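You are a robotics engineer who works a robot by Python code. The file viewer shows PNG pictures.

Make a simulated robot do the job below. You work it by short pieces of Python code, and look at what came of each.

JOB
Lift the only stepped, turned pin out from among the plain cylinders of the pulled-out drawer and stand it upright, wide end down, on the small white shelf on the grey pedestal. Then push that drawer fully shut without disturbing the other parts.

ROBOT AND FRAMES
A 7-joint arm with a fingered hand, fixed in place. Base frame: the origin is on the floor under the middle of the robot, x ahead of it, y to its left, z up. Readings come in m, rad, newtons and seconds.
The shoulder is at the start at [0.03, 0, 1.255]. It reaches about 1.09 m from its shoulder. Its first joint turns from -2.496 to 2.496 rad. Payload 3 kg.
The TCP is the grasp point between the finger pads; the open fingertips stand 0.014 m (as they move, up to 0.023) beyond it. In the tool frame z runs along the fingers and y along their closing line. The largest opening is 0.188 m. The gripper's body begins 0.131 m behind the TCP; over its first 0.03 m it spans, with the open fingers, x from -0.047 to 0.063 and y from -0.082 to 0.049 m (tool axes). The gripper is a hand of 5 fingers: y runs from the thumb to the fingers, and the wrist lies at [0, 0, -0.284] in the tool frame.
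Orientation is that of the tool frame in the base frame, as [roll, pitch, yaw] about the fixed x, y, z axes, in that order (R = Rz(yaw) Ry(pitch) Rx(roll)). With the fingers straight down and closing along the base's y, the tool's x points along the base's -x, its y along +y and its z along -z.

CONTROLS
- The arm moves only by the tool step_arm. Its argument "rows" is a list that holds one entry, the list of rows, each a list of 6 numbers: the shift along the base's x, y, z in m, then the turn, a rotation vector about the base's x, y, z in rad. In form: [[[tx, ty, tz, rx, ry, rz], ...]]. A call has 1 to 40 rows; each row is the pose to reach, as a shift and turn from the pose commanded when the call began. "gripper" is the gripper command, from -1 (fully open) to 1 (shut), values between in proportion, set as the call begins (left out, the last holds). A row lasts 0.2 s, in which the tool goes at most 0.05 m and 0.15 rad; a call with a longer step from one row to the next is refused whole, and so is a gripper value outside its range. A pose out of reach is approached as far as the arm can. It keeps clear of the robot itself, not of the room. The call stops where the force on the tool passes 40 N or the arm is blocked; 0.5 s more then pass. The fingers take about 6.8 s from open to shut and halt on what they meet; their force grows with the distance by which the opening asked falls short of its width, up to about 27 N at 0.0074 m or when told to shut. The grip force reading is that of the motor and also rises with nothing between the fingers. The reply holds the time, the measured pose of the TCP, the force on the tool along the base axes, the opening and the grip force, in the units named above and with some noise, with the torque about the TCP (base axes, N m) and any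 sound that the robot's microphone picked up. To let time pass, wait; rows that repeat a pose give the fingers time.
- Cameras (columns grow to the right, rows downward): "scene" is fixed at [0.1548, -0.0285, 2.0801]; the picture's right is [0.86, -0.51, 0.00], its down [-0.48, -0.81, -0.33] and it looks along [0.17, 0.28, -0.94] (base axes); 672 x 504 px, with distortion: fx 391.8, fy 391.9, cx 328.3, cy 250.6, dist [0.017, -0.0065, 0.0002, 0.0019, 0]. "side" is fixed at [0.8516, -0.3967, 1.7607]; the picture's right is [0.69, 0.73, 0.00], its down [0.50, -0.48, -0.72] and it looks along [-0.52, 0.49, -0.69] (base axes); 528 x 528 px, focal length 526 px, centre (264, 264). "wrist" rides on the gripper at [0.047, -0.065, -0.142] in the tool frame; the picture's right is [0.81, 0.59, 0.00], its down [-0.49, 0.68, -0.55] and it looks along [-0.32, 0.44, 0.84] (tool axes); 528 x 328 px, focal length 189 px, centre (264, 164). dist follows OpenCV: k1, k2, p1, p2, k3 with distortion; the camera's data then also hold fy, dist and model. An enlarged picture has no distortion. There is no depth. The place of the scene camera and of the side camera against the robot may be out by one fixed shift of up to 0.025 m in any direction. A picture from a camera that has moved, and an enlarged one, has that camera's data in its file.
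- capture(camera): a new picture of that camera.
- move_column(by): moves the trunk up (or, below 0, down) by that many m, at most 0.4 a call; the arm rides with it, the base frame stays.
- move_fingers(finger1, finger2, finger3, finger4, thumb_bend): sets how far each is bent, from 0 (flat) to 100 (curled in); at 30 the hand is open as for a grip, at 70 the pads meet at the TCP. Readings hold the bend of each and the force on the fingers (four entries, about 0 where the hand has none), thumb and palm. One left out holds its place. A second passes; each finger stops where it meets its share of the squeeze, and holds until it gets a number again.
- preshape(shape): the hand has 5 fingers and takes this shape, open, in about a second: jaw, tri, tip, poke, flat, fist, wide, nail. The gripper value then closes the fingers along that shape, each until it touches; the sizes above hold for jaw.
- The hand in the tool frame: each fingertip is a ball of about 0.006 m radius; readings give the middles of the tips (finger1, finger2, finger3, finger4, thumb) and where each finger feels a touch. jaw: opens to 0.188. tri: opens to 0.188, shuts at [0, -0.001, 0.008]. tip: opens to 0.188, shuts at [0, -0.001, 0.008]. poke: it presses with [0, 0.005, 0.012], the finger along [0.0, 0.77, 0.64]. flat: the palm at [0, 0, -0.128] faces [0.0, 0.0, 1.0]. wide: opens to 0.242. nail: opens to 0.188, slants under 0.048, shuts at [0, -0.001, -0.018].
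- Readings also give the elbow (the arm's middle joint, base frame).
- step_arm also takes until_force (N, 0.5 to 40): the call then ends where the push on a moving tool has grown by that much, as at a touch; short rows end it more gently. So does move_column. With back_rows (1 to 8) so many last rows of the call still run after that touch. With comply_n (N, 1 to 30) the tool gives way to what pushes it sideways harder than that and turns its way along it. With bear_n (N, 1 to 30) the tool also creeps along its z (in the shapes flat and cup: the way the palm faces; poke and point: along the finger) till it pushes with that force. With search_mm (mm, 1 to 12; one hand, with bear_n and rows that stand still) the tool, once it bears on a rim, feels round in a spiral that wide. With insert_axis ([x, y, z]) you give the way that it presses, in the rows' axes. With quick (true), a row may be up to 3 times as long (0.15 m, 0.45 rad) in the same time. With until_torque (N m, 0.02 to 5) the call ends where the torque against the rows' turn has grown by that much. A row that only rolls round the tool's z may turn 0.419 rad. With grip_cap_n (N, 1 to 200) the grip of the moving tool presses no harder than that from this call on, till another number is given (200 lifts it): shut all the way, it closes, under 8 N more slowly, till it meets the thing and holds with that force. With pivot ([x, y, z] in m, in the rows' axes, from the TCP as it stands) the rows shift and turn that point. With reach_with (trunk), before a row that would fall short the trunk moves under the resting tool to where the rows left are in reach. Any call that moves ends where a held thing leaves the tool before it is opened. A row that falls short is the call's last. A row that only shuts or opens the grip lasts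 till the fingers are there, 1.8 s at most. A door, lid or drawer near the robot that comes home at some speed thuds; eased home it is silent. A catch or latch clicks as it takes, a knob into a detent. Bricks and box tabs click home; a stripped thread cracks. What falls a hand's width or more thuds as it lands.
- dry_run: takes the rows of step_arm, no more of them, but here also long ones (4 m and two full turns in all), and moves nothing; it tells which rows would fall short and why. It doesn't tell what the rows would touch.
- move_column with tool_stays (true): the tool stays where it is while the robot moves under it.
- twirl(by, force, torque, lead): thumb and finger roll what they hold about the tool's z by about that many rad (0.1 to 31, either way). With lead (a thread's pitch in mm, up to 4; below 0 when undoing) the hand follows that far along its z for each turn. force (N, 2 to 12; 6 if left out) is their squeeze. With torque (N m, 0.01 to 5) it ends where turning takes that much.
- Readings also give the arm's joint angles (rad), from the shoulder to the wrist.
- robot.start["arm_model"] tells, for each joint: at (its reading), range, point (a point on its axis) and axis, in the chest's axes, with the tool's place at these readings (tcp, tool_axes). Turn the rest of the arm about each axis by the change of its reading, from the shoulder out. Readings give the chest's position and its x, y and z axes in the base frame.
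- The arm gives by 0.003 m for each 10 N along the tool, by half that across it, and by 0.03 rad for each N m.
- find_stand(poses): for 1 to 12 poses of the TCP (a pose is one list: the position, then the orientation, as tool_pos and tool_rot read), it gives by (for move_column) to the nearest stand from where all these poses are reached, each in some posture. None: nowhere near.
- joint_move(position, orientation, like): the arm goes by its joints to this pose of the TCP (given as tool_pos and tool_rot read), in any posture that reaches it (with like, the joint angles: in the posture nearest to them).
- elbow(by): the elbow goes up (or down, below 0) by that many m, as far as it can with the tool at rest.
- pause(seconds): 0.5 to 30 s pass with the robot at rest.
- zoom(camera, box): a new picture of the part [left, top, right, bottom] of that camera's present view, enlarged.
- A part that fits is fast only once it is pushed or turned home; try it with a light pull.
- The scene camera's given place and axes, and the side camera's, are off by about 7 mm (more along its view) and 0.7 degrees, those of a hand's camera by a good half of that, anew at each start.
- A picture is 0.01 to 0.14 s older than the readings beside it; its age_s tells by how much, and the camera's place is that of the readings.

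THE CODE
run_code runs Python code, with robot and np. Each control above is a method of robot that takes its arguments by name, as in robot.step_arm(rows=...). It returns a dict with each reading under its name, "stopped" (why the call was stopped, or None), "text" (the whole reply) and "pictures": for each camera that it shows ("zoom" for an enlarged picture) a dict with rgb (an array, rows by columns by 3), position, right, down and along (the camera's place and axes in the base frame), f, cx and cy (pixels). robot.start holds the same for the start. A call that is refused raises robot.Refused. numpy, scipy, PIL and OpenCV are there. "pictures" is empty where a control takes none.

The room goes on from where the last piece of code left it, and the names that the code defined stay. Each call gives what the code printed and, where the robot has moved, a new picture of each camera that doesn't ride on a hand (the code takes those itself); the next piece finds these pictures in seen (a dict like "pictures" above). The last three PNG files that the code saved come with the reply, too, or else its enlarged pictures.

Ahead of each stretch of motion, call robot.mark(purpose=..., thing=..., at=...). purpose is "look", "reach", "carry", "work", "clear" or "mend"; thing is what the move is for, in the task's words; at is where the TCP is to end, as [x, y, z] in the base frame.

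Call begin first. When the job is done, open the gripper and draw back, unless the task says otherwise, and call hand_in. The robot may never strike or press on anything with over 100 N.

Request:
begin()

```text
The code runs in /workdir/runs/start0.
clock: 0.0
tool_pos: [0.0623, 0.5212, 1.2408]
tool_rot: [3.141, 0.0, -3.141]
ft_force: [-0.6, 0.1, -0.6]
torque: [0.01, 0.01, -0.01]
grip_width: 0.1879
gripper_force: 0.1
shape: jaw
bend: [30.0, 30.0, 30.0, 30.0, 30.0]
finger forces: [0.0, 0.0, 0.0, 0.0, 0.0, 0.0]
fingertips: [[0.0949, -0.031, 0.0086], [0.0587, 0.0814, 0.0087], [-0.0593, 0.0806, 0.0085], [-0.0947, -0.0311, 0.0079], [-0.0003, -0.1001, 0.0075]]
joint angles: [-1.056, 0.234, -0.326, 0.225, 0.487, 0.48, -0.124]
elbow: [0.0405, 0.3303, 1.6276]
trunk travel left (down, up): [-0.364, 0.126]
chest position: [0.0001, -0.0004, 1.3413]
chest axes: [[1.0, -0.0002, 0.0], [0.0002, 1.0, 0.0], [0.0, 0.0, 1.0]]
at 0 s; pictures: scene, side
```

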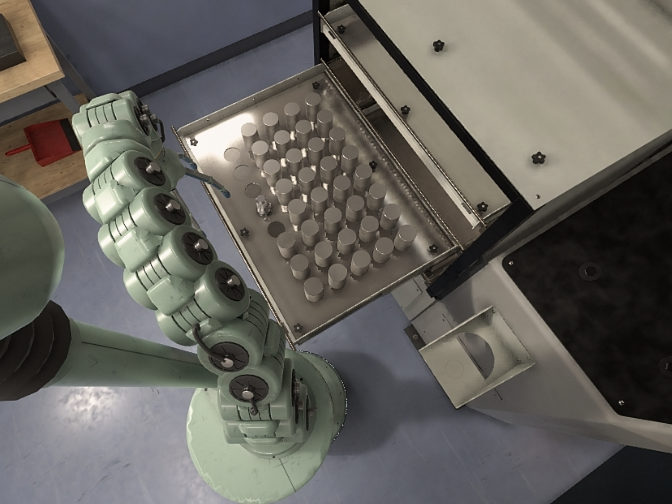

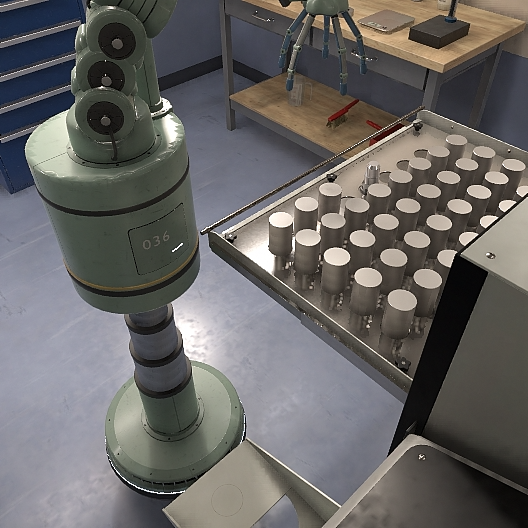

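```python
import json
print(robot.start.keys())
print(robot.start['arm_model'])
for k,v in robot.start['pictures'].items():
    print(k,{a:b for a,b in v.items() if a!='rgb'})
z1=robot.zoom(camera='scene',box=[220,165,320,240])
z2=robot.zoom(camera='side',box=[325,135,425,235])
z3=robot.zoom(camera='scene',box=[385,280,565,415])
print({a:b for a,b in z1['pictures']['zoom'].items() if a!='rgb'}, z1['pictures']['zoom']['rgb'].shape)
```

```text
dict_keys(['stopped', 'text', 'clock', 'tool_pos', 'tool_rot', 'ft_force', 'torque', 'grip_width', 'gripper_force', 'shape', 'bend', 'finger forces', 'fingertips', 'joint angles', 'elbow', 'trunk travel left (down, up)', 'chest position', 'chest axes', 'pictures', 'arm_model'])
{'at': [-1.05592, 0.23387, -0.32655, 0.22532, 0.48764, 0.48031, -0.12462], 'range': [[-2.46091, 2.46091], [-0.41888, 0.64577], [-0.62832, 0.62832], [-0.29671, 0.64577], [-2.86234, 2.86234], [-0.68068, 0.68068], [-3.00197, 3.00197]], 'point': [[0.03, 0.0, -0.085], [0.0504, 0.036, 0.1131], [0.0709, 0.1119, 0.2032], [0.039, 0.3287, 0.2873], [0.0464, 0.3884, 0.2795], [0.063, 0.5209, 0.1836], [0.063, 0.5209, 0.1236]], 'axis': [[0.0, 0.0, -1.0], [-2.6111, 1.4771, 0.0], [0.7523, 1.3298, -1.2907], [-3.5372, 0.1985, -1.8571], [0.1234, 0.9838, -0.1298], [-2.9767, 0.3734, 0.0012], [-0.0004, -0.0001, -1.0]], 'slides': [False, False, False, False, False, False, False], 'tcp': [0.0629, 0.5209, -0.1002], 'tool_axes': [[-1.0, 0.0002, 0.0004], [0.0002, 1.0, -0.0001], [-0.0004, -0.0001, -1.0]]}
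scene {'position': array([ 0.1548, -0.0285,  2.0801]), 'right': array([ 0.8609, -0.5087,  0.    ]), 'down': array([-0.4807, -0.8136, -0.3271]), 'along': array([ 0.1664,  0.2816, -0.945 ]), 'f': 391.8, 'cx': 328.3, 'cy': 250.6, 'fy': 391.9, 'dist': array([ 0.017 , -0.0065,  0.0002,  0.0019,  0.    ]), 'model': 'radial', 'age_s': 0.031}
wrist {'position': array([0.0168, 0.4552, 1.3787]), 'right': array([-8.084e-01,  5.887e-01,  8.000e-04]), 'down': array([0.4939, 0.6775, 0.545 ]), 'along': array([ 0.3203,  0.4409, -0.8384]), 'f': 188.9, 'cx': 264.0, 'cy': 164.0, 'age_s': 0.032}
side {'position': array([ 0.8516, -0.3967,  1.7607]), 'right': array([0.6872, 0.7264, 0.    ]), 'down': array([ 0.5047, -0.4775, -0.7192]), 'along': array([-0.5225,  0.4943, -0.6948]), 'f': 526.2, 'cx': 264.0, 'cy': 264.0, 'age_s': 0.027}
{'position': array([ 0.1548, -0.0285,  2.0801]), 'right': array([ 0.8609, -0.5087,  0.    ]), 'down': array([-0.4807, -0.8136, -0.3271]), 'along': array([ 0.1664,  0.2816, -0.945 ]), 'f': 2632.1, 'cx': 727.9, 'cy': 575.7, 'age_s': 0.031} (506, 672, 3)
at 0 s; pictures: 002_zoom.png, 003_zoom.png, 004_zoom.png
```

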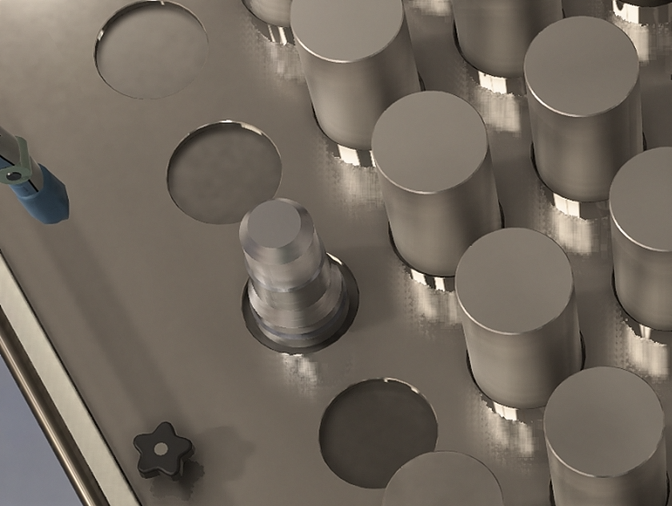

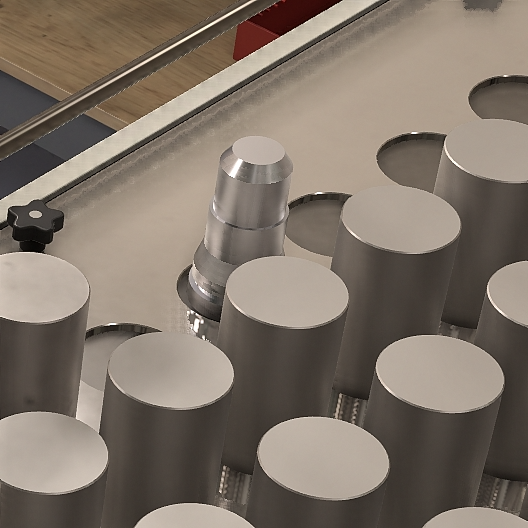

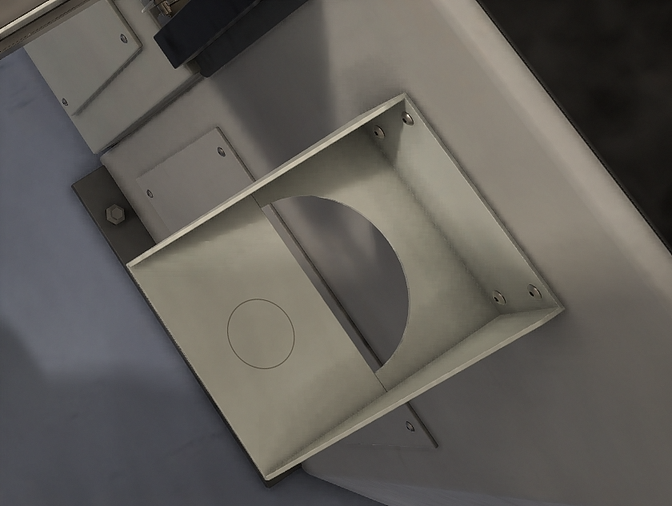

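```python
import cv2
from PIL import Image
def save(p,name,s=1):
    im=Image.fromarray(p['rgb'] if isinstance(p,dict) else p)
    if s!=1: im=im.resize((int(im.width*s),int(im.height*s)),Image.LANCZOS)
    im.save(name)
z4=robot.zoom(camera='side',box=[150,378,350,528])
save(z4['pictures']['zoom'],'a.png',1.5)
save(robot.start['pictures']['wrist'],'b.png',2)
z5=robot.zoom(camera='side',box=[190,90,470,370])
save(z5['pictures']['zoom'],'c.png',1.5)
print(z4['pictures']['zoom']['rgb'].shape)
```

```text
(528, 528, 3)
at 0 s; pictures: a.png, b.png, c.png
```

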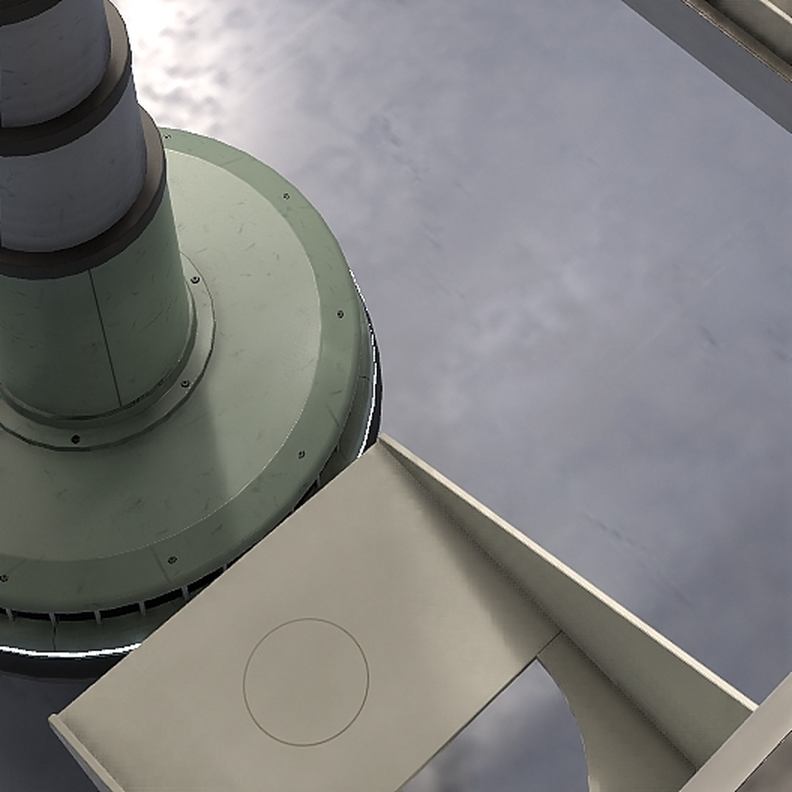

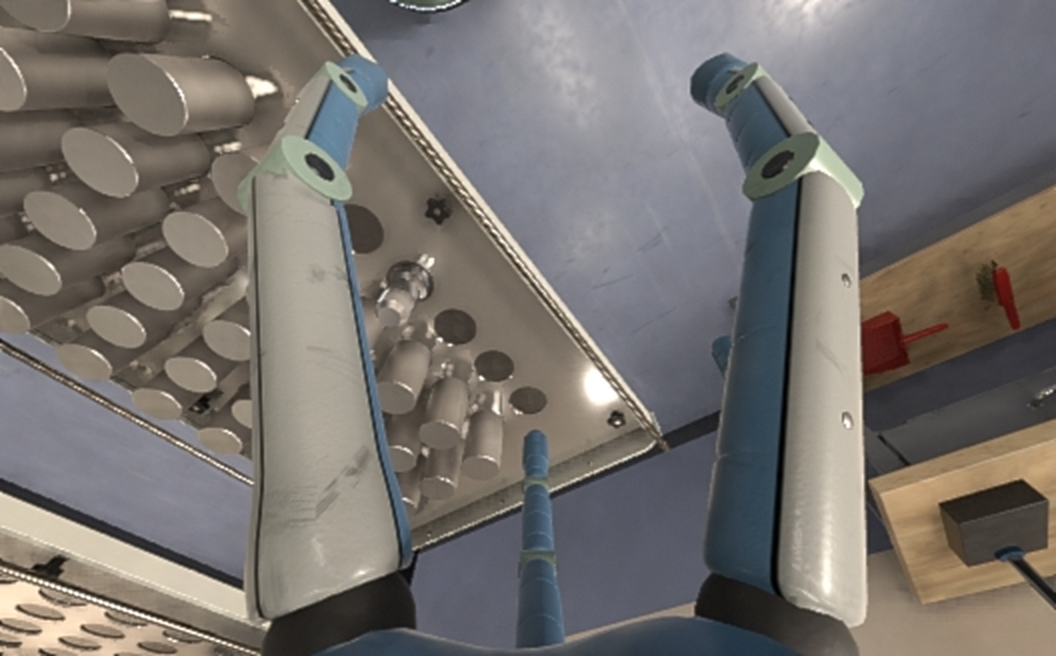

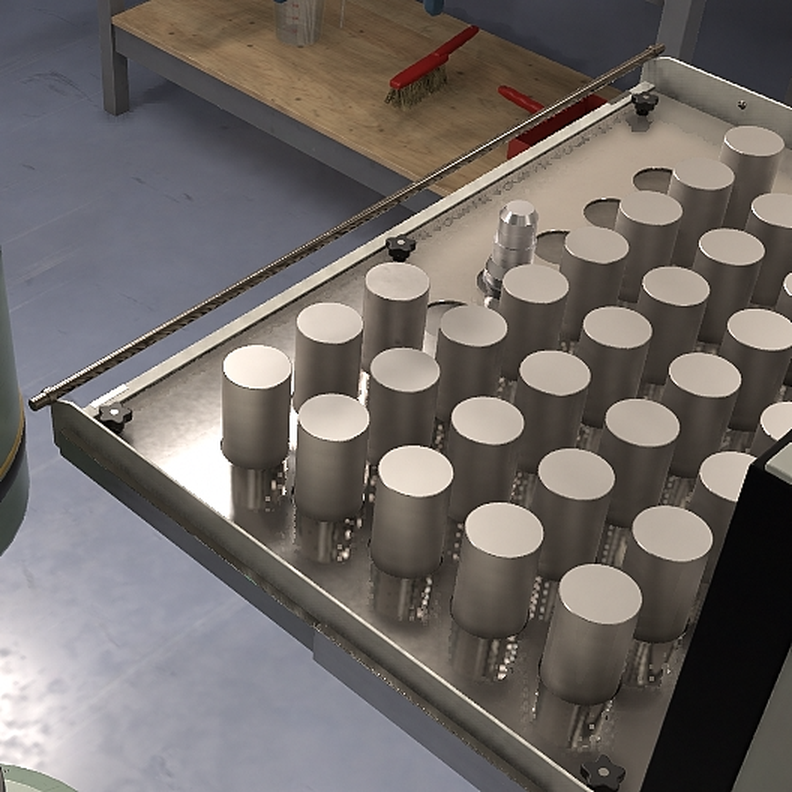

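```python
from scipy.spatial.transform import Rotation as Rot
def ray(p,u,v):
    if 'dist' in p and p.get('dist') is not None:
        K=np.array([[p['f'],0,p['cx']],[0,p.get('fy',p['f']),p['cy']],[0,0,1]])
        x,y=cv2.undistortPoints(np.array([[[u,v]]],float),K,np.array(p['dist']))[0,0]
    else:
        x=(u-p['cx'])/p['f']; y=(v-p['cy'])/p['f']
    d=x*np.array(p['right'])+y*np.array(p['down'])+np.array(p['along'])
    return np.array(p['position'],float),d/np.linalg.norm(d)
def tri(*rs):
    A=np.zeros((3,3));b=np.zeros(3)
    for o,d in rs:
        M=np.eye(3)-np.outer(d,d);A+=M;b+=M@o
    X=np.linalg.solve(A,b)
    return X,[float(np.linalg.norm(np.cross(X-o,d))) for o,d in rs]
def proj(p,X):
    d=np.array(X)-p['position'];z=d@p['along'];x=d@p['right']/z;y=d@p['down']/z
    if p.get('dist') is not None:
        k1,k2,p1,p2,k3=p['dist'];r2=x*x+y*y;c=1+k1*r2+k2*r2*r2
        x,y=x*c+2*p1*x*y+p2*(r2+2*x*x),y*c+p1*(r2+2*y*y)+2*p2*x*y
    return np.array([p['cx']+p['f']*x,p['cy']+p.get('fy',p['f'])*y])
def onz(r,z):
    o,d=r;return o+d*(z-o[2])/d[2]
Z1,Z2,Z3,Z4,Z5=[z['pictures']['zoom'] for z in (z1,z2,z3,z4,z5)]
S=robot.start['pictures']
np.set_printoptions(precision=4,suppress=True)
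print('pin top',tri(ray(Z1,274,223),ray(Z2,258,150)))
print('knob',tri(ray(Z1,161,449),ray(Z2,36,214)))
print('cyl',tri(ray(Z1,429,141),ray(Z2,401,219)))
print('cyl',tri(ray(Z1,514,280),ray(Z2,287,292)))
print('hole',tri(ray(Z1,151,50),ray(Z2,424,160)))
print('circle',tri(ray(Z3,261,334),ray(Z4,306/1.5,682/1.5)))
print('corner',tri(ray(Z3,128,266),ray(Z4,381/1.5,435/1.5)))
print('corner',tri(ray(Z3,266,480),ray(Z4,51/1.5,718/1.5)))
z6=robot.zoom(camera='side',box=[272,0,382,110]);Z6=z6['pictures']['zoom']
z7=robot.zoom(camera='wrist',box=[160,80,340,230]);Z7=z7['pictures']['zoom']
z8=robot.zoom(camera='scene',box=[140,110,260,200]);Z8=z8['pictures']['zoom']
def Rof(r): return Rot.from_euler('xyz',r['tool_rot']).as_matrix()
def tips(r): return np.array(r['tool_pos'])+np.array(r['fingertips'])@Rof(r).T
T0=tips(robot.start)
for t in T0: print(t,proj(Z6,t),proj(Z8,t),proj(Z7,t),proj(S['wrist'],t))
```

```text
pin top (array([0.2527, 0.5196, 1.0607]), [0.007660762367183957, 0.00766076236718367])
knob (array([0.164 , 0.4776, 1.0023]), [0.007684287561548925, 0.007684287561549025])
cyl (array([0.3295, 0.5207, 1.0611]), [0.008131655817904123, 0.008131655817904372])
cyl (array([0.3284, 0.443 , 1.061 ]), [0.007357574253825059, 0.007357574253825254])
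hole (array([0.2515, 0.67  , 0.9864]), [0.008035728635525806, 0.008035728635525584])
circle (array([ 0.5231, -0.1817,  0.7933]), [0.003279824444721932, 0.003279824444721983])
corner (array([ 0.4584, -0.0785,  0.7983]), [0.004240925758506453, 0.004240925758506502])
corner (array([ 0.4575, -0.2754,  0.7958]), [0.002776313558961812, 0.0027763135589618593])
[-0.0326  0.4901  1.2322] [ 34.5252 291.594 ] [ 35.0424 657.2336] [498.269  -88.0651] [357.1552  39.6987]
[0.0036 0.6026 1.2321] [238.7025 250.4619] [ 15.2578 411.6272] [513.5821 213.9086] [364.1591 177.817 ]
[0.1216 0.6018 1.2323] [416.3818 321.1041] [266.1286 292.1362] [297.4572 317.0443] [265.3068 224.9897]
[0.157  0.4902 1.2329] [322.5127 414.2737] [447.1516 449.41  ] [ 84.4862 214.1666] [167.8971 177.935 ]
[0.0627 0.4211 1.2332] [ 72.4018 393.2012] [312.3085 680.7976] [100.1346 -87.0561] [175.0544  40.1602]
at 0 s; pictures: 007_zoom.png, 008_zoom.png, 009_zoom.png
```

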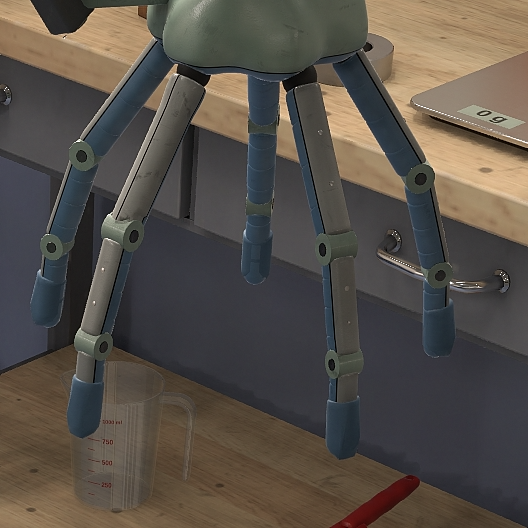

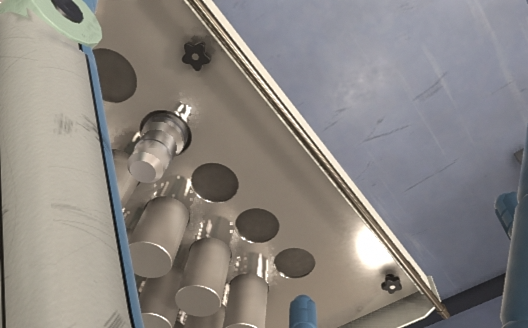

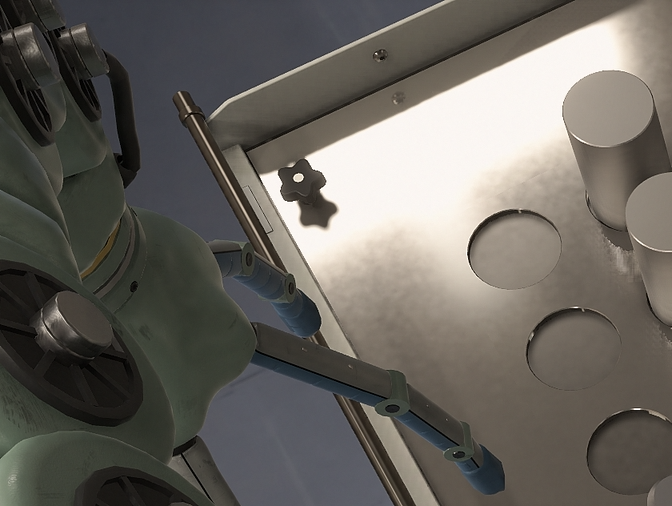

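```python
Z9=robot.zoom(camera='scene',box=[160,55,480,355])['pictures']['zoom']
Z10=robot.zoom(camera='scene',box=[400,170,560,310])['pictures']['zoom']
Z11=robot.zoom(camera='scene',box=[280,0,440,120])['pictures']['zoom']
save(Z9,'a.png',2);save(Z10,'b.png',2);save(Z11,'c.png',2)
print(Z9['rgb'].shape,Z10['rgb'].shape,Z11['rgb'].shape)
```

```text
(506, 672, 3) (506, 672, 3) (506, 672, 3)
at 0 s; pictures: a.png, b.png, c.png
```

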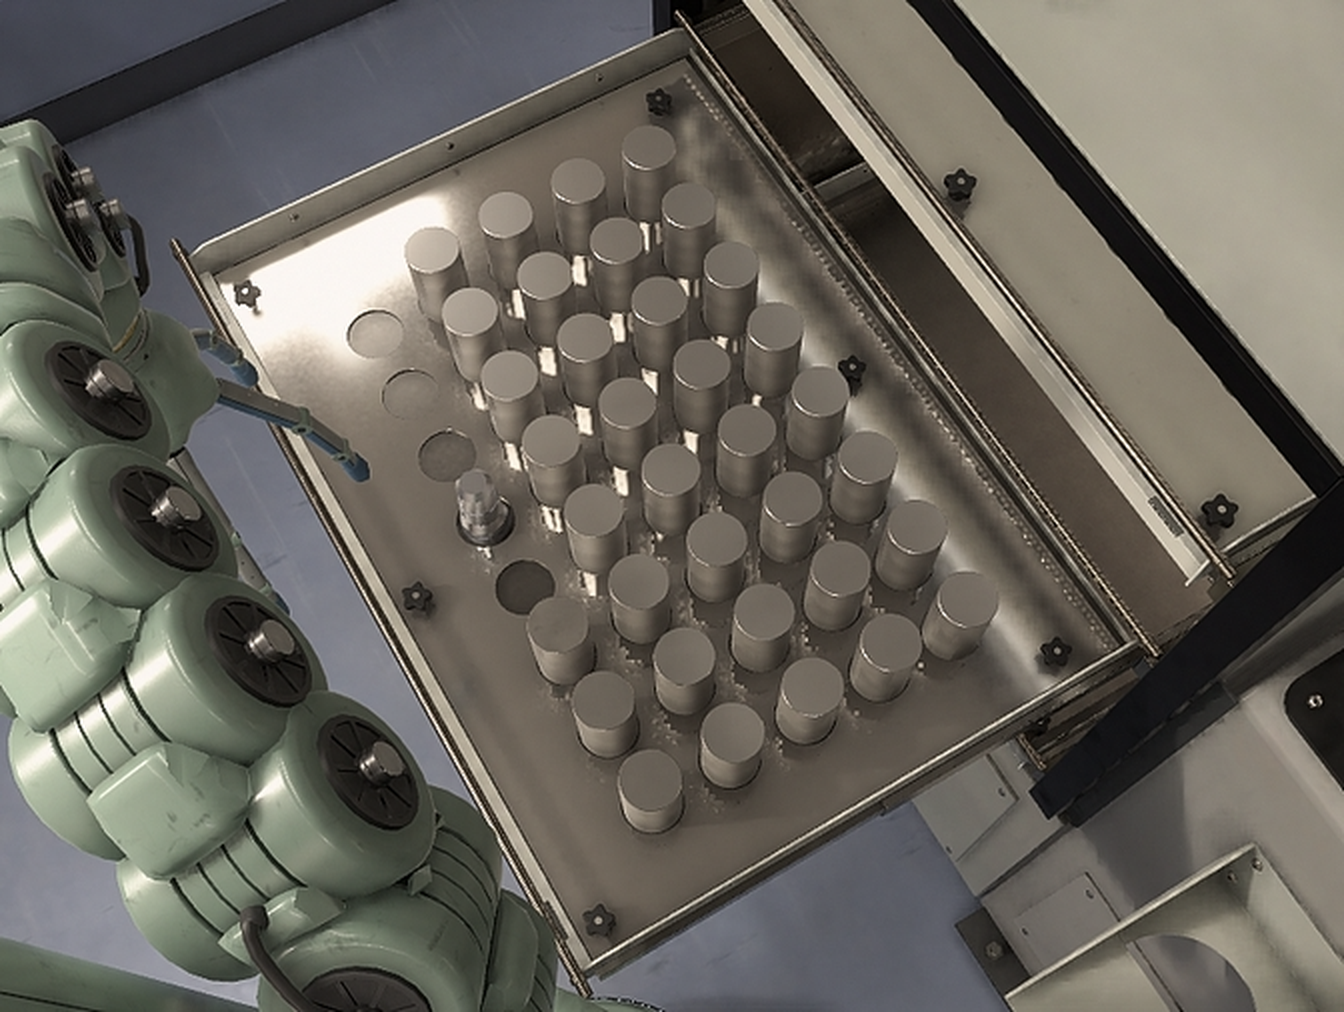

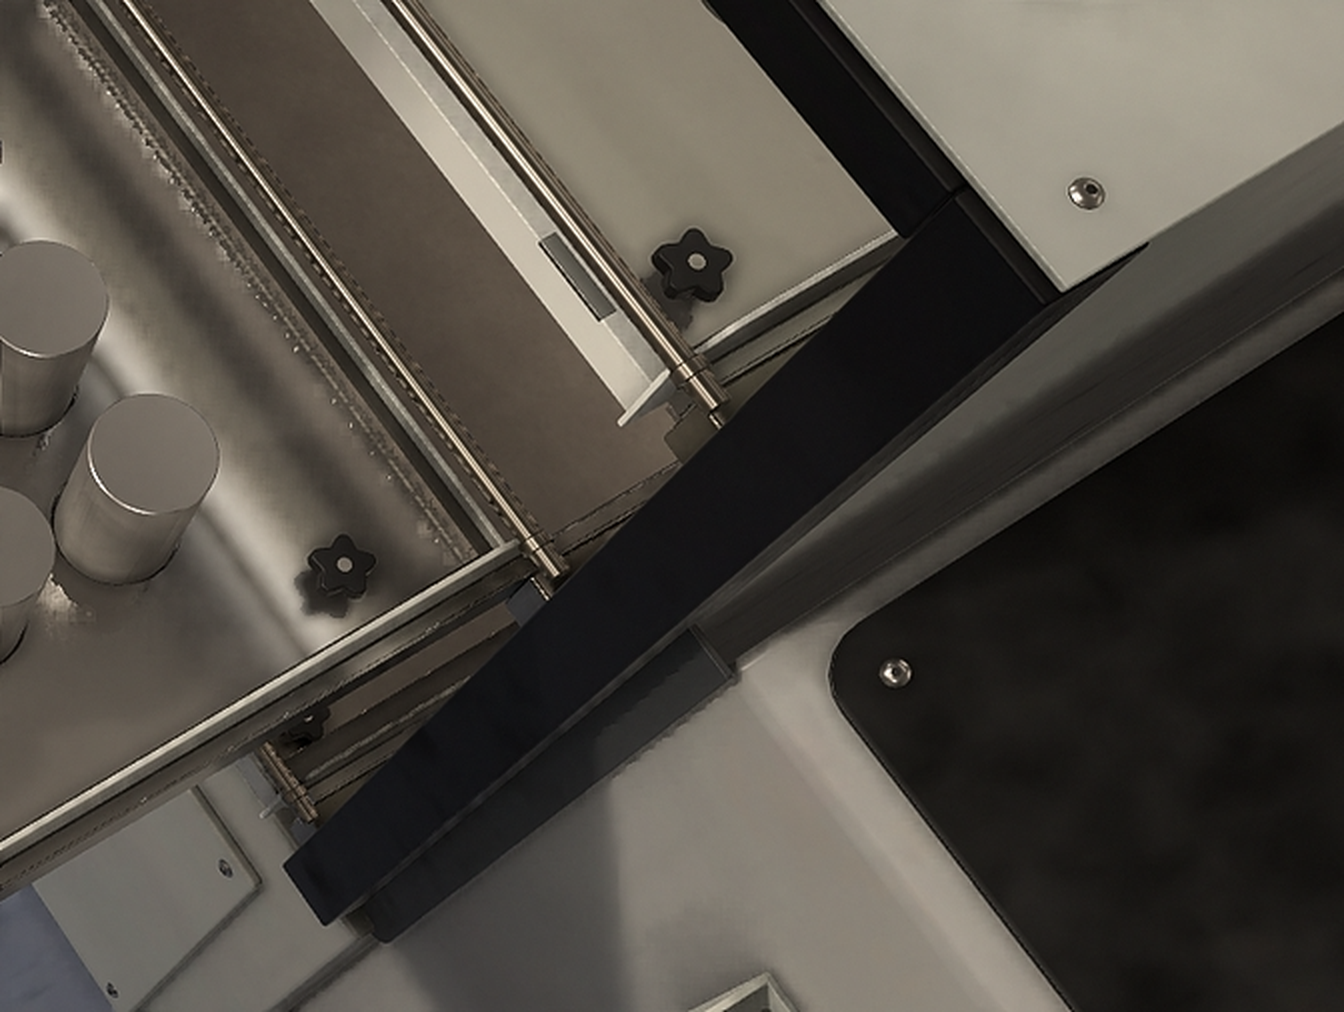

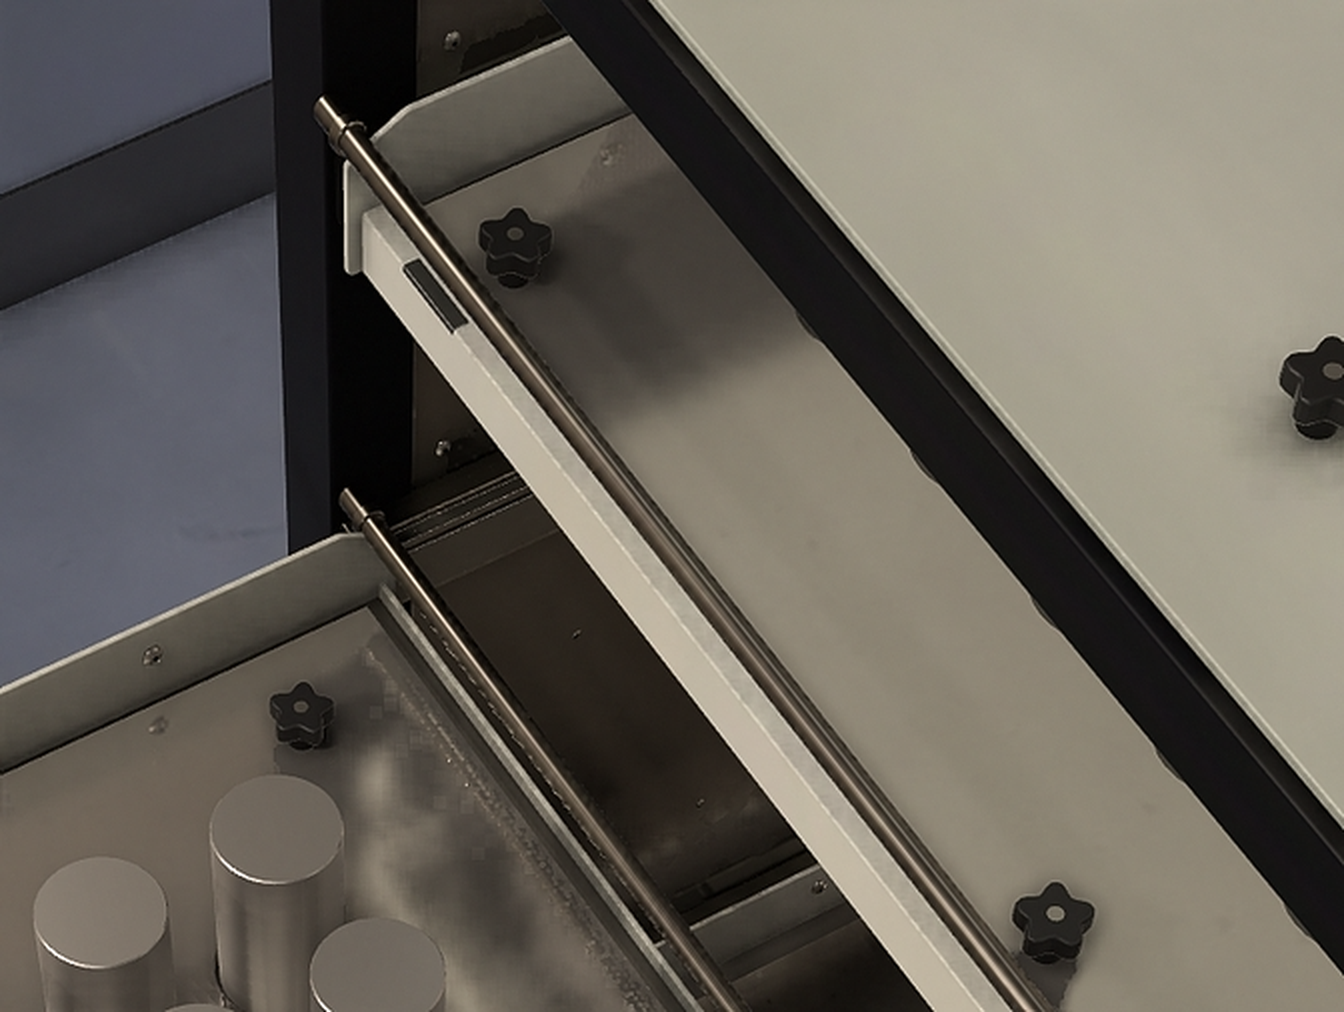

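```python
from scipy.optimize import least_squares
g9={(0,0):(650,781),(0,1):(604,701),(0,2):(558,625)}
for i,row in {1:[(733,733),(684,657),(638,583),(594,512),(551,443),(510,377),(470,313),(432,250)],
2:[(813,687),(764,613),(717,541),(671,472),(627,405),(585,339),(545,277),(505,216)],
3:[(891,643),(841,570),(793,500),(747,431),(702,365),(659,302),(617,241),(578,181)],
4:[(968,600),(918,528),(868,458),(821,392),(775,328),(731,265),(689,206),(649,148)]}.items():
    for j,p in enumerate(row): g9[(i,j)]=p
g5={}
for i,row in {0:[(257,367),(329,323),(396,282)],1:[(333,417),(405,370),(473,326),(535,284),(596,245),(650,209),(702,174),(753,141)],
2:[(415,471),(487,420),(555,372),(617,328),(676,286),(731,246)],3:[(504,529),(576,474),(642,422),(705,374),(762,329)],4:[(600,593),(672,533)]}.items():
    for j,p in enumerate(row): g5[(i,j)]=p
obs=[] # cam, pic, key, uv, sigma px
for k,p in g9.items(): obs.append(('scene',Z9,('g',)+k,np.array(p)/2,0.7))
for k,p in g5.items(): obs.append(('side',Z5,('g',)+k,np.array(p)/1.5,0.9))
for j,p in {3:(525,586),5:(447,455),6:(411,393),7:(374,333)}.items(): obs.append(('scene',Z9,('h',0,j),np.array(p)/2,0.7))
for j,p in {5:(215,182),6:(257,225),7:(295,262)}.items(): obs.append(('wrist',Z7,('h',0,j),np.array(p),1.2))
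obs.append(('side',Z2,('h',0,6),np.array((424,160)),4))
obs+= [('wrist',Z7,('g',1,5),np.array((151,259)),1.5),('wrist',Z7,('g',1,6),np.array((197,300)),1.5)]
free={'kFL':[('scene',Z8,(298,177),1.5),('side',Z5,(644/1.5,97/1.5),1),('wrist',Z7,(391,283),1)],
'kFM':[('scene',Z1,(161,449),1.5),('side',Z2,(36,214),1.5),('wrist',Z7,(195,57),1)],
'kFR':[('scene',Z9,(299,460),.7),('side',Z5,(114/1.5,413/1.5),1)],
'kBR':[('scene',Z10,(171.5,282.5),1),('side',Z5,(603/1.5,772/1.5),1)],
'pin':[('scene',Z1,(274,223),1.5),('side',Z2,(258,150),1.5),('wrist',Z7,(146,170),1.5)],
'circ':[('scene',Z3,(261,334),1),('side',Z4,(306/1.5,682/1.5),1)],
'c1':[('scene',Z3,(128,266),2),('side',Z4,(381/1.5,435/1.5),2)],
'c2':[('scene',Z3,(266,480),2),('side',Z4,(51/1.5,718/1.5),2)],
'barL':[('scene',Z8,(181,95),3),('side',Z5,(662/1.5,49/1.5),2)],
'barR':[('scene',Z9,(588/2,994/2),2),('side',Z5,(33/1.5,404/1.5),2)],
'topscrew':[('scene',Z10,(1088/2,191/2),2),('side',S['side'],(491,255),1)],
'pedscrew':[('scene',Z10,(897/2,672/2),2),('side',S['side'],(422,457),1)],
}
for k,l in free.items():
    for c,p,uv,s in l: obs.append((c,p,k,np.array(uv,float),s))
for n,uv in enumerate([(45,315),(256,272),(438,345),(342,446),(83,423)]): obs.append(('side',Z6,('t',n),np.array(uv,float),3))
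obs+=[('scene',Z8,('t',2),np.array((308,323.)),4),('scene',Z8,('t',3),np.array((490,478.)),4),('wrist',Z7,('t',2),np.array((302,308.)),3)]
W0=S['wrist']
obs+=[('wrist',W0,('t',0),np.array((716/2,78/2)),2.5),('wrist',W0,('t',4),np.array((364/2,80/2)),2.5)]
fk=list(free)
X0=[tri(*[ray(p,*uv) for c,p,uv,s in free[k]])[0] for k in fk]
R0=Rof(robot.start)
def corr(p,cam,x,Rt=None):
    q=dict(p);i={'scene':0,'side':6,'wrist':12}[cam]
    t=x[i:i+3].copy();w=x[i+3:i+6].copy()
    if cam=='wrist':
        Rt=p.get('Rt',R0); t=Rt@t; w=Rt@w
    else: t=t+x[18:21]
    R=Rot.from_rotvec(w).as_matrix()
    q['position']=p['position']+t
    for a in('right','down','along'): q[a]=R@p[a]
    return q
def pt(key,x):
    if isinstance(key,str):
        i=28+3*fk.index(key);return x[i:i+3]
    if key[0]=='t': return T0[key[1]]
    if key[0]=='k': return np.array(key[1:])
    x0,y0,zt,zh,px,py,a=x[21:28]
    u,v=key[1]*px,key[2]*py
    return np.array([x0+u*np.cos(a)-v*np.sin(a),y0+u*np.sin(a)+v*np.cos(a),zt if key[0]=='g' else zh])
def res(x):
    cache={};r=[]
    for c,p,k,uv,s in obs:
        if id(p) not in cache: cache[id(p)]=corr(p,c,x)
        r+=list((proj(cache[id(p)],pt(k,x))-uv)/s)
    sg=np.r_[[.005]*3,[.008]*3,[.005]*3,[.008]*3,[.003]*3,[.005]*3,[.012]*3]
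    return np.r_[r,x[:21]/sg]
x0=np.r_[np.zeros(21),0.252,0.21,1.06,0.986,.077,.077,0,np.ravel(X0)]
sol=least_squares(res,x0,x_scale=0.01);xs=sol.x
def report():
    cov=np.linalg.inv(sol.jac.T@sol.jac);sd=np.sqrt(np.diag(cov))
    print('rms',np.sqrt(np.mean(sol.fun**2)))
    print(xs[:21].reshape(-1,3));print(xs[21:28],sd[21:28])
    for i,k in enumerate(fk): print(k,pt(k,xs),sd[28+3*i:31+3*i])
    for n,o in enumerate(obs):
        e=sol.fun[2*n:2*n+2]
        if np.abs(e).max()>1.8: print(o[0],o[2],e)
report()
Wc=corr(W0,'wrist',xs)
for i in range(5):
    print([tuple(np.round(2*proj(Wc,pt(('g',i,j),xs))).astype(int).tolist()) for j in range(4)])
```

```text
rms 0.5328139449019778
[[-0.0005 -0.002   0.0046]
 [-0.0023 -0.0107 -0.0029]
 [-0.0031  0.0064 -0.0045]
 [-0.0062  0.0057  0.0056]
 [-0.0014 -0.0022 -0.0059]
 [-0.0043 -0.0027  0.0035]
 [-0.0207  0.0255  0.0004]]
[ 0.2376  0.2268  1.0743  1.0002  0.0754  0.0752 -0.0007] [0.0016 0.0016 0.0015 0.002  0.0004 0.0004 0.0035]
kFL [0.1518 0.8445 1.0165] [0.0014 0.0031 0.0026]
kFM [0.1515 0.4869 1.0167] [0.001  0.0011 0.0018]
kFR [0.1502 0.1622 1.0148] [0.0019 0.0021 0.0026]
kBR [0.6019 0.1616 1.0148] [0.0029 0.0026 0.0024]
pin [0.238  0.5293 1.0728] [0.0011 0.0013 0.0016]
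circ [ 0.5068 -0.1625  0.8255] [0.0032 0.0036 0.0035]
c1 [ 0.4433 -0.0617  0.8276] [0.003  0.0033 0.0042]
c2 [ 0.4429 -0.2537  0.827 ] [0.0035 0.0041 0.0042]
barL [0.117  0.9207 1.0273] [0.0022 0.0056 0.005 ]
barR [0.1152 0.1136 1.031 ] [0.0034 0.0032 0.0045]
topscrew [0.692  0.0898 1.3723] [0.0034 0.0032 0.0022]
pedscrew [0.7294 0.0115 1.0758] [0.0037 0.0035 0.003 ]
side ('h', 0, 6) [ 1.8075 -0.1941]
wrist ('g', 1, 5) [-2.0487 -0.2226]
[(17, -24), (146, 94), (245, 184), (325, 257)]
[(-24, 65), (98, 162), (195, 239), (274, 302)]
[(-58, 139), (58, 220), (152, 286), (230, 340)]
[(-87, 201), (24, 270), (115, 327), (191, 375)]
[(-111, 253), (-5, 313), (82, 363), (156, 405)]
at 0 s; pictures: none, as the robot has not moved
```

```python
for k,p in {(0,1):(147,95),(1,1):(99,161),(1,2):(195,238),(2,1):(59,220),(2,2):(153,285),(3,2):(117,326),(3,3):(189,373),(4,2):(85,361),(4,3):(157,404)}.items():
    obs.append(('wrist',W0,('g',)+k,np.array(p)/2,1.0))
sol=least_squares(res,xs,x_scale=0.01);xs=sol.x;report()
sc=lambda p:corr(p,'scene',xs); si=lambda p:corr(p,'side',xs)
def onax(r,ax,val):
    o,d=r;return o+d*(val-o[ax])/d[ax]
P=pt('pin',xs)
z2c=si(Z2);z1c=sc(Z1)
d2=(P-z2c['position'])@z2c['along']; d1=(P-z1c['position'])@z1c['along']
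print('mm/px',d2/Z2['f']*1000,d1/Z1['f']*1000)
# overlay circles
def circ(im,p,c,r,s,col):
    pts=np.array([proj(p,c+r*np.array([np.cos(a),np.sin(a),0]))*s for a in np.linspace(0,2*np.pi,60)])
    cv2.polylines(im,[np.round(pts).astype(np.int32)],True,col,1,cv2.LINE_AA)
ims=[]
for p,box in((z2c,(160,110,340,340)),(z1c,(200,160,380,390))):
    im=cv2.resize(p['rgb'],None,fx=4,fy=4,interpolation=cv2.INTER_CUBIC)
    for dz,r in((0,.0113),(-.008,.017),(-.035,.017),(-.06,.0225),(-.0727,.0265)):
        circ(im,p,P+[0,0,dz],r,4,(255,0,0))
    ims.append(im[box[1]*4:box[3]*4,box[0]*4:box[2]*4])
save(np.hstack(ims),'a.png')
# upper drawer: same y as the lower drawer's knobs
print('upper knob R',onax(ray(sc(Z10),696/2,261/2),1,pt('kFR',xs)[1]))
print('upper knob M',onax(ray(sc(Z11),1055/2,913/2),1,pt('kFM',xs)[1]))
print('upper knob L',onax(ray(sc(Z11),515/2,233/2),1,pt('kFL',xs)[1]))
print('upper bar L',onax(ray(sc(Z11),322/2,102/2),1,pt('barL',xs)[1]))
print('upper bar R',onax(ray(sc(Z10),716/2,402/2),1,pt('barR',xs)[1]))
print('back bar',onz(ray(sc(Z11),346/2,494/2),1.029),onz(ray(sc(Z10),559/2,572/2),1.029))
print('cab top corner',onz(ray(sc(Z10),1045/2,303/2),1.366),onz(ray(sc(Z10),955/2,195/2),1.366))
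for uv in[(405,94),(565,309)]: print('shelf wall top',onax(ray(sc(Z3),*uv),1,pt('c1' if uv[0]==405 else 'c2',xs)[1]))
for uv in[(262,208),(385,390),(405,270)]: print('shelf',onz(ray(sc(Z3),*uv),pt('circ',xs)[2]))
for uv in [(413,434),(322,527)]: print('ped',onz(ray(si(S['side']),*uv),1.07))
```

```text
rms 0.5312683143486487
[[-0.0002 -0.002   0.0044]
 [-0.0023 -0.0108 -0.0031]
 [-0.0034  0.0065 -0.0044]
 [-0.0062  0.0056  0.0054]
 [-0.0009 -0.002  -0.0061]
 [-0.0029 -0.0048  0.0031]
 [-0.0209  0.0257 -0.    ]]
[ 0.2376  0.2268  1.0746  1.0006  0.0753  0.0751 -0.0009] [0.0014 0.0015 0.0014 0.0019 0.0004 0.0004 0.0032]
kFL [0.152  0.8441 1.0167] [0.0014 0.0029 0.0025]
kFM [0.1518 0.4866 1.0171] [0.0009 0.0011 0.0017]
kFR [0.1503 0.1623 1.0152] [0.0018 0.002  0.0025]
kBR [0.6017 0.1616 1.0151] [0.0028 0.0024 0.0024]
pin [0.2381 0.529  1.0731] [0.0011 0.0012 0.0015]
circ [ 0.5066 -0.1622  0.8261] [0.0031 0.0034 0.0033]
c1 [ 0.4432 -0.0616  0.8281] [0.0029 0.0031 0.0041]
c2 [ 0.4427 -0.2533  0.8275] [0.0033 0.0038 0.0041]
barL [0.1173 0.9201 1.0277] [0.0022 0.0054 0.005 ]
barR [0.1154 0.1137 1.0313] [0.0033 0.0031 0.0045]
topscrew [0.6916 0.0898 1.3723] [0.0033 0.0029 0.0021]
pedscrew [0.729  0.0115 1.0761] [0.0036 0.0032 0.003 ]
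side ('h', 0, 6) [ 1.8253 -0.2148]
wrist ('g', 1, 5) [-2.0799 -0.4691]
mm/px 0.43972438364370725 0.42627470672288215
upper knob R [0.6937 0.1623 1.1974]
upper knob M [0.6743 0.4866 1.2276]
upper knob L [0.6943 0.8441 1.1962]
upper bar L [0.6594 0.9201 1.208 ]
upper bar R [0.6529 0.1137 1.22  ]
back bar [0.6667 0.9182 1.029 ] [0.6681 0.1138 1.029 ]
cab top corner [0.6637 0.0705 1.366 ] [0.6637 0.1095 1.366 ]
shelf wall top [ 0.6969 -0.0616  0.9054]
shelf wall top [ 0.6871 -0.2533  0.9278]
shelf [ 0.5689 -0.0803  0.8261]
shelf [ 0.5673 -0.2489  0.8261]
shelf [ 0.6411 -0.1824  0.8261]
ped [0.6996 0.0335 1.07  ]
ped [ 0.6958 -0.1511  1.07  ]
at 0 s; pictures: a.png
```

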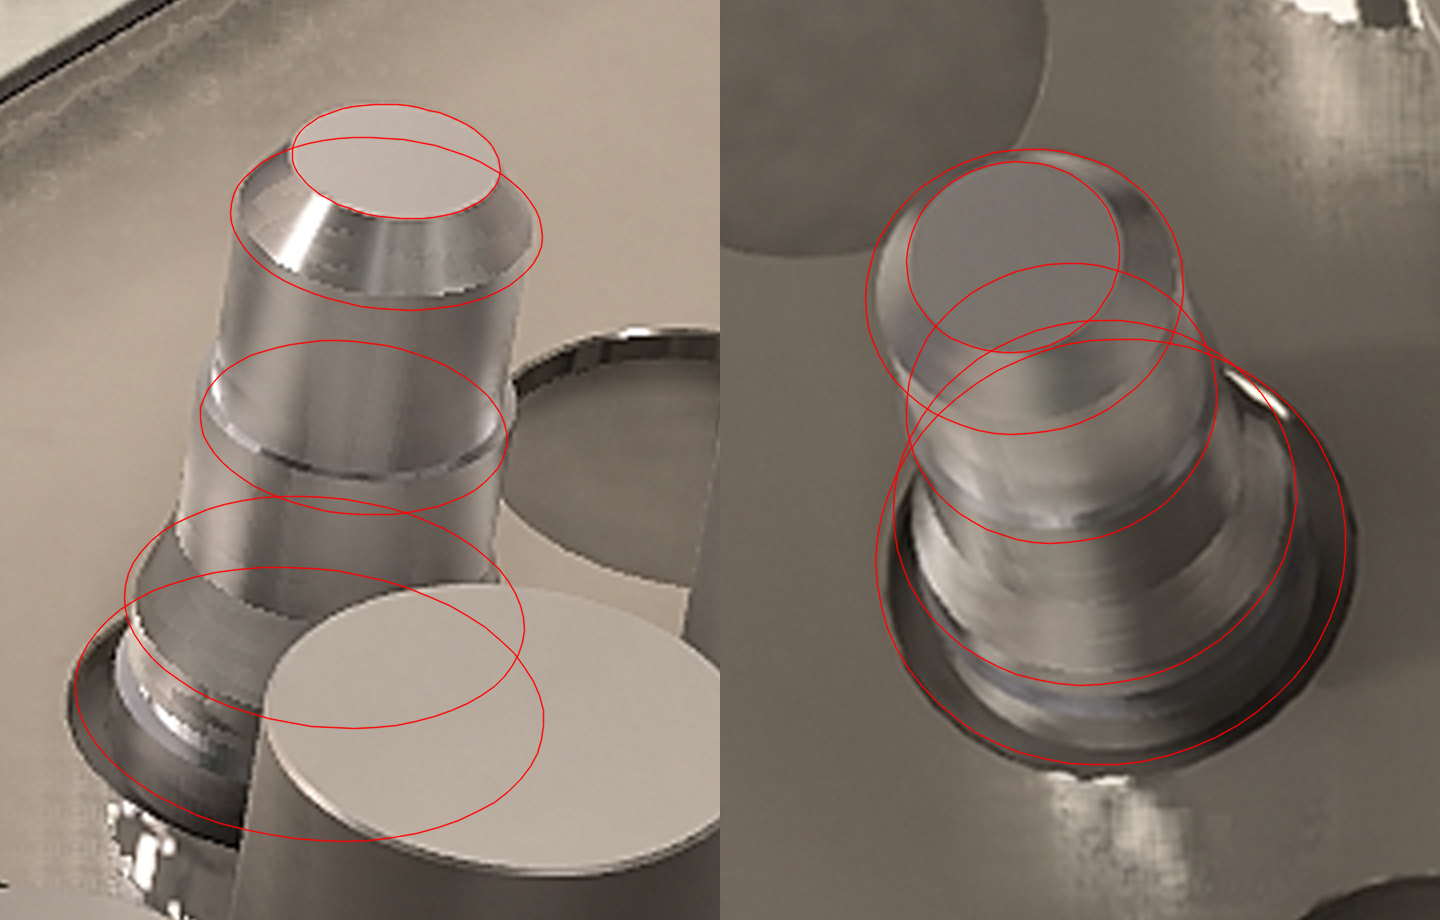

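```python
last=robot.start
cmdP=np.array(robot.start['tool_pos']);cmdR=Rot.from_euler('xyz',robot.start['tool_rot'])
Rdown=Rot.from_matrix(np.diag([-1.,1,-1]))
Rz=lambda d:Rot.from_euler('z',d,degrees=True)
Ry=lambda d:Rot.from_euler('y',d,degrees=True)
def row(p,R): return list(map(float,np.r_[np.array(p)-cmdP,(R*cmdR.inv()).as_rotvec()]))
Rg=Rz(-18)*Rdown
for yaw in(-90,-100):
    Rp=Rz(yaw)*Rdown
    rows=[row([.238,.529,1.13],Rg),row([.238,.529,1.067],Rg),row([.238,.529,1.19],Rg),row([.42,.2,1.2],Rz(-55)*Rdown),row([.5,-.1,1.16],Rp),row([.507,-.162,1.0],Rp),row([.507,-.162,.89],Rp)]
    print(robot.dry_run(rows=[rows])['text'])
for tilt in(45,60,75):
  for yaw in (-90,0,-180):
    Rq=Ry(-tilt)*Rz(yaw)*Rdown
    rows=[row([.05,.5,1.1],Rq),row([.08,.5,1.02],Rq),row([.4,.5,1.02],Rq),row([.68,.5,1.02],Rq)]
    print(tilt,yaw,Rq.as_matrix()[:,2],robot.dry_run(rows=[rows])['text'])
```

```text
every row is in reach
fingertips at the last pose, as now bent (base frame): [[0.477, -0.067, 0.882], [0.589, -0.103, 0.881], [0.589, -0.221, 0.881], [0.477, -0.257, 0.881], [0.408, -0.162, 0.882]]
every row is in reach
fingertips at the last pose, as now bent (base frame): [[0.494, -0.063, 0.882], [0.598, -0.118, 0.881], [0.577, -0.235, 0.881], [0.46, -0.25, 0.881], [0.409, -0.145, 0.882]]
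45 -90 [ 0.7071  0.     -0.7071] would fall short: row 1, 2, 3, 4 (row 1: the arm would meet the robot's body; short by 0.131 m and 1.571 rad; no clear posture reaches the last pose from here; it does with the tool turned by [0.192, 0.0, 0.192] rad about the base axes; with reach_with the robot looks for a place from which the rows are in reach)
fingertips at the last pose, as now bent (base frame): [[0.664, 0.595, 0.992], [0.744, 0.559, 1.071], [0.744, 0.441, 1.071], [0.664, 0.405, 0.992], [0.615, 0.5, 0.943]]
45 0 [ 0.7071  0.     -0.7071] would fall short: row 1, 2, 3, 4 (row 1: the arm would meet the robot's body; short by 0.095 m and 0.524 rad; no clear posture reaches the last pose from here; it does with the tool turned by [0.192, 0.0, 0.192] rad about the base axes; with reach_with the robot looks for a place from which the rows are in reach)
fingertips at the last pose, as now bent (base frame): [[0.619, 0.469, 0.947], [0.645, 0.581, 0.972], [0.728, 0.581, 1.055], [0.753, 0.469, 1.081], [0.686, 0.4, 1.014]]
45 -180 [ 0.7071 -0.     -0.7071] would fall short: row 1, 2, 3, 4 (row 1: the arm would meet the robot's body; short by 0.098 m and 2.164 rad; no clear posture reaches the last pose from here; it does with the tool turned by [0.192, 0.0, 0.192] rad about the base axes; with reach_with the robot looks for a place from which the rows are in reach)
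fingertips at the last pose, as now bent (base frame): [[0.753, 0.531, 1.081], [0.728, 0.419, 1.055], [0.645, 0.419, 0.972], [0.619, 0.531, 0.947], [0.686, 0.6, 1.014]]
60 -90 [ 0.866  0.    -0.5  ] would fall short: row 1, 2, 3, 4 (row 1: the arm would meet the robot's body; short by 0.135 m and 1.728 rad; the last pose is in reach with the trunk moved by -0.05 m; with reach_with the robot looks for a place from which the rows are in reach)
fingertips at the last pose, as now bent (base frame): [[0.672, 0.595, 0.989], [0.728, 0.559, 1.086], [0.728, 0.441, 1.086], [0.672, 0.405, 0.989], [0.637, 0.5, 0.929]]
60 0 [ 0.866  0.    -0.5  ] would fall short: row 1, 2, 3, 4 (row 1: the arm would meet the robot's body; short by 0.102 m and 0.733 rad; the last pose is in reach with the trunk moved by -0.05 m; with reach_with the robot looks for a place from which the rows are in reach)
fingertips at the last pose, as now bent (base frame): [[0.64, 0.469, 0.933], [0.658, 0.581, 0.964], [0.717, 0.581, 1.067], [0.735, 0.469, 1.098], [0.687, 0.4, 1.015]]
60 -180 [ 0.866  0.    -0.5  ] would fall short: row 1, 2, 3, 4 (row 1: joint 6 at its end (1 is at the shoulder); short by 0.114 m and 2.496 rad; the last pose is in reach with the trunk moved by -0.05 m; with reach_with the robot looks for a place from which the rows are in reach)
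fingertips at the last pose, as now bent (base frame): [[0.735, 0.531, 1.098], [0.717, 0.419, 1.066], [0.658, 0.419, 0.964], [0.64, 0.531, 0.933], [0.688, 0.6, 1.016]]
75 -90 [ 0.9659  0.     -0.2588] would fall short: row 1, 2, 3, 4 (row 1: the arm would meet the robot's body; short by 0.135 m and 1.85 rad; the last pose is in reach with the trunk moved by -0.1 m; with reach_with the robot looks for a place from which the rows are in reach)
fingertips at the last pose, as now bent (base frame): [[0.68, 0.595, 0.988], [0.709, 0.559, 1.096], [0.709, 0.441, 1.096], [0.68, 0.405, 0.987], [0.662, 0.5, 0.921]]
75 0 [ 0.9659  0.     -0.2588] would fall short: row 1, 2, 3, 4 (row 1: the arm would meet the robot's body; short by 0.021 m and 0.192 rad; the last pose is in reach with the trunk moved by -0.1 m; with reach_with the robot looks for a place from which the rows are in reach)
fingertips at the last pose, as now bent (base frame): [[0.664, 0.469, 0.926], [0.673, 0.581, 0.96], [0.704, 0.581, 1.074], [0.713, 0.469, 1.109], [0.688, 0.4, 1.017]]
75 -180 [ 0.9659  0.     -0.2588] would fall short: row 1, 2, 3, 4 (row 1: joint 6 at its end (1 is at the shoulder); short by 0.12 m and 2.635 rad; the last pose is in reach with the trunk moved by -0.1 m; with reach_with the robot looks for a place from which the rows are in reach)
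fingertips at the last pose, as now bent (base frame): [[0.713, 0.531, 1.109], [0.704, 0.419, 1.074], [0.673, 0.419, 0.96], [0.664, 0.531, 0.926], [0.688, 0.6, 1.017]]
at 0 s; pictures: scene, side
```

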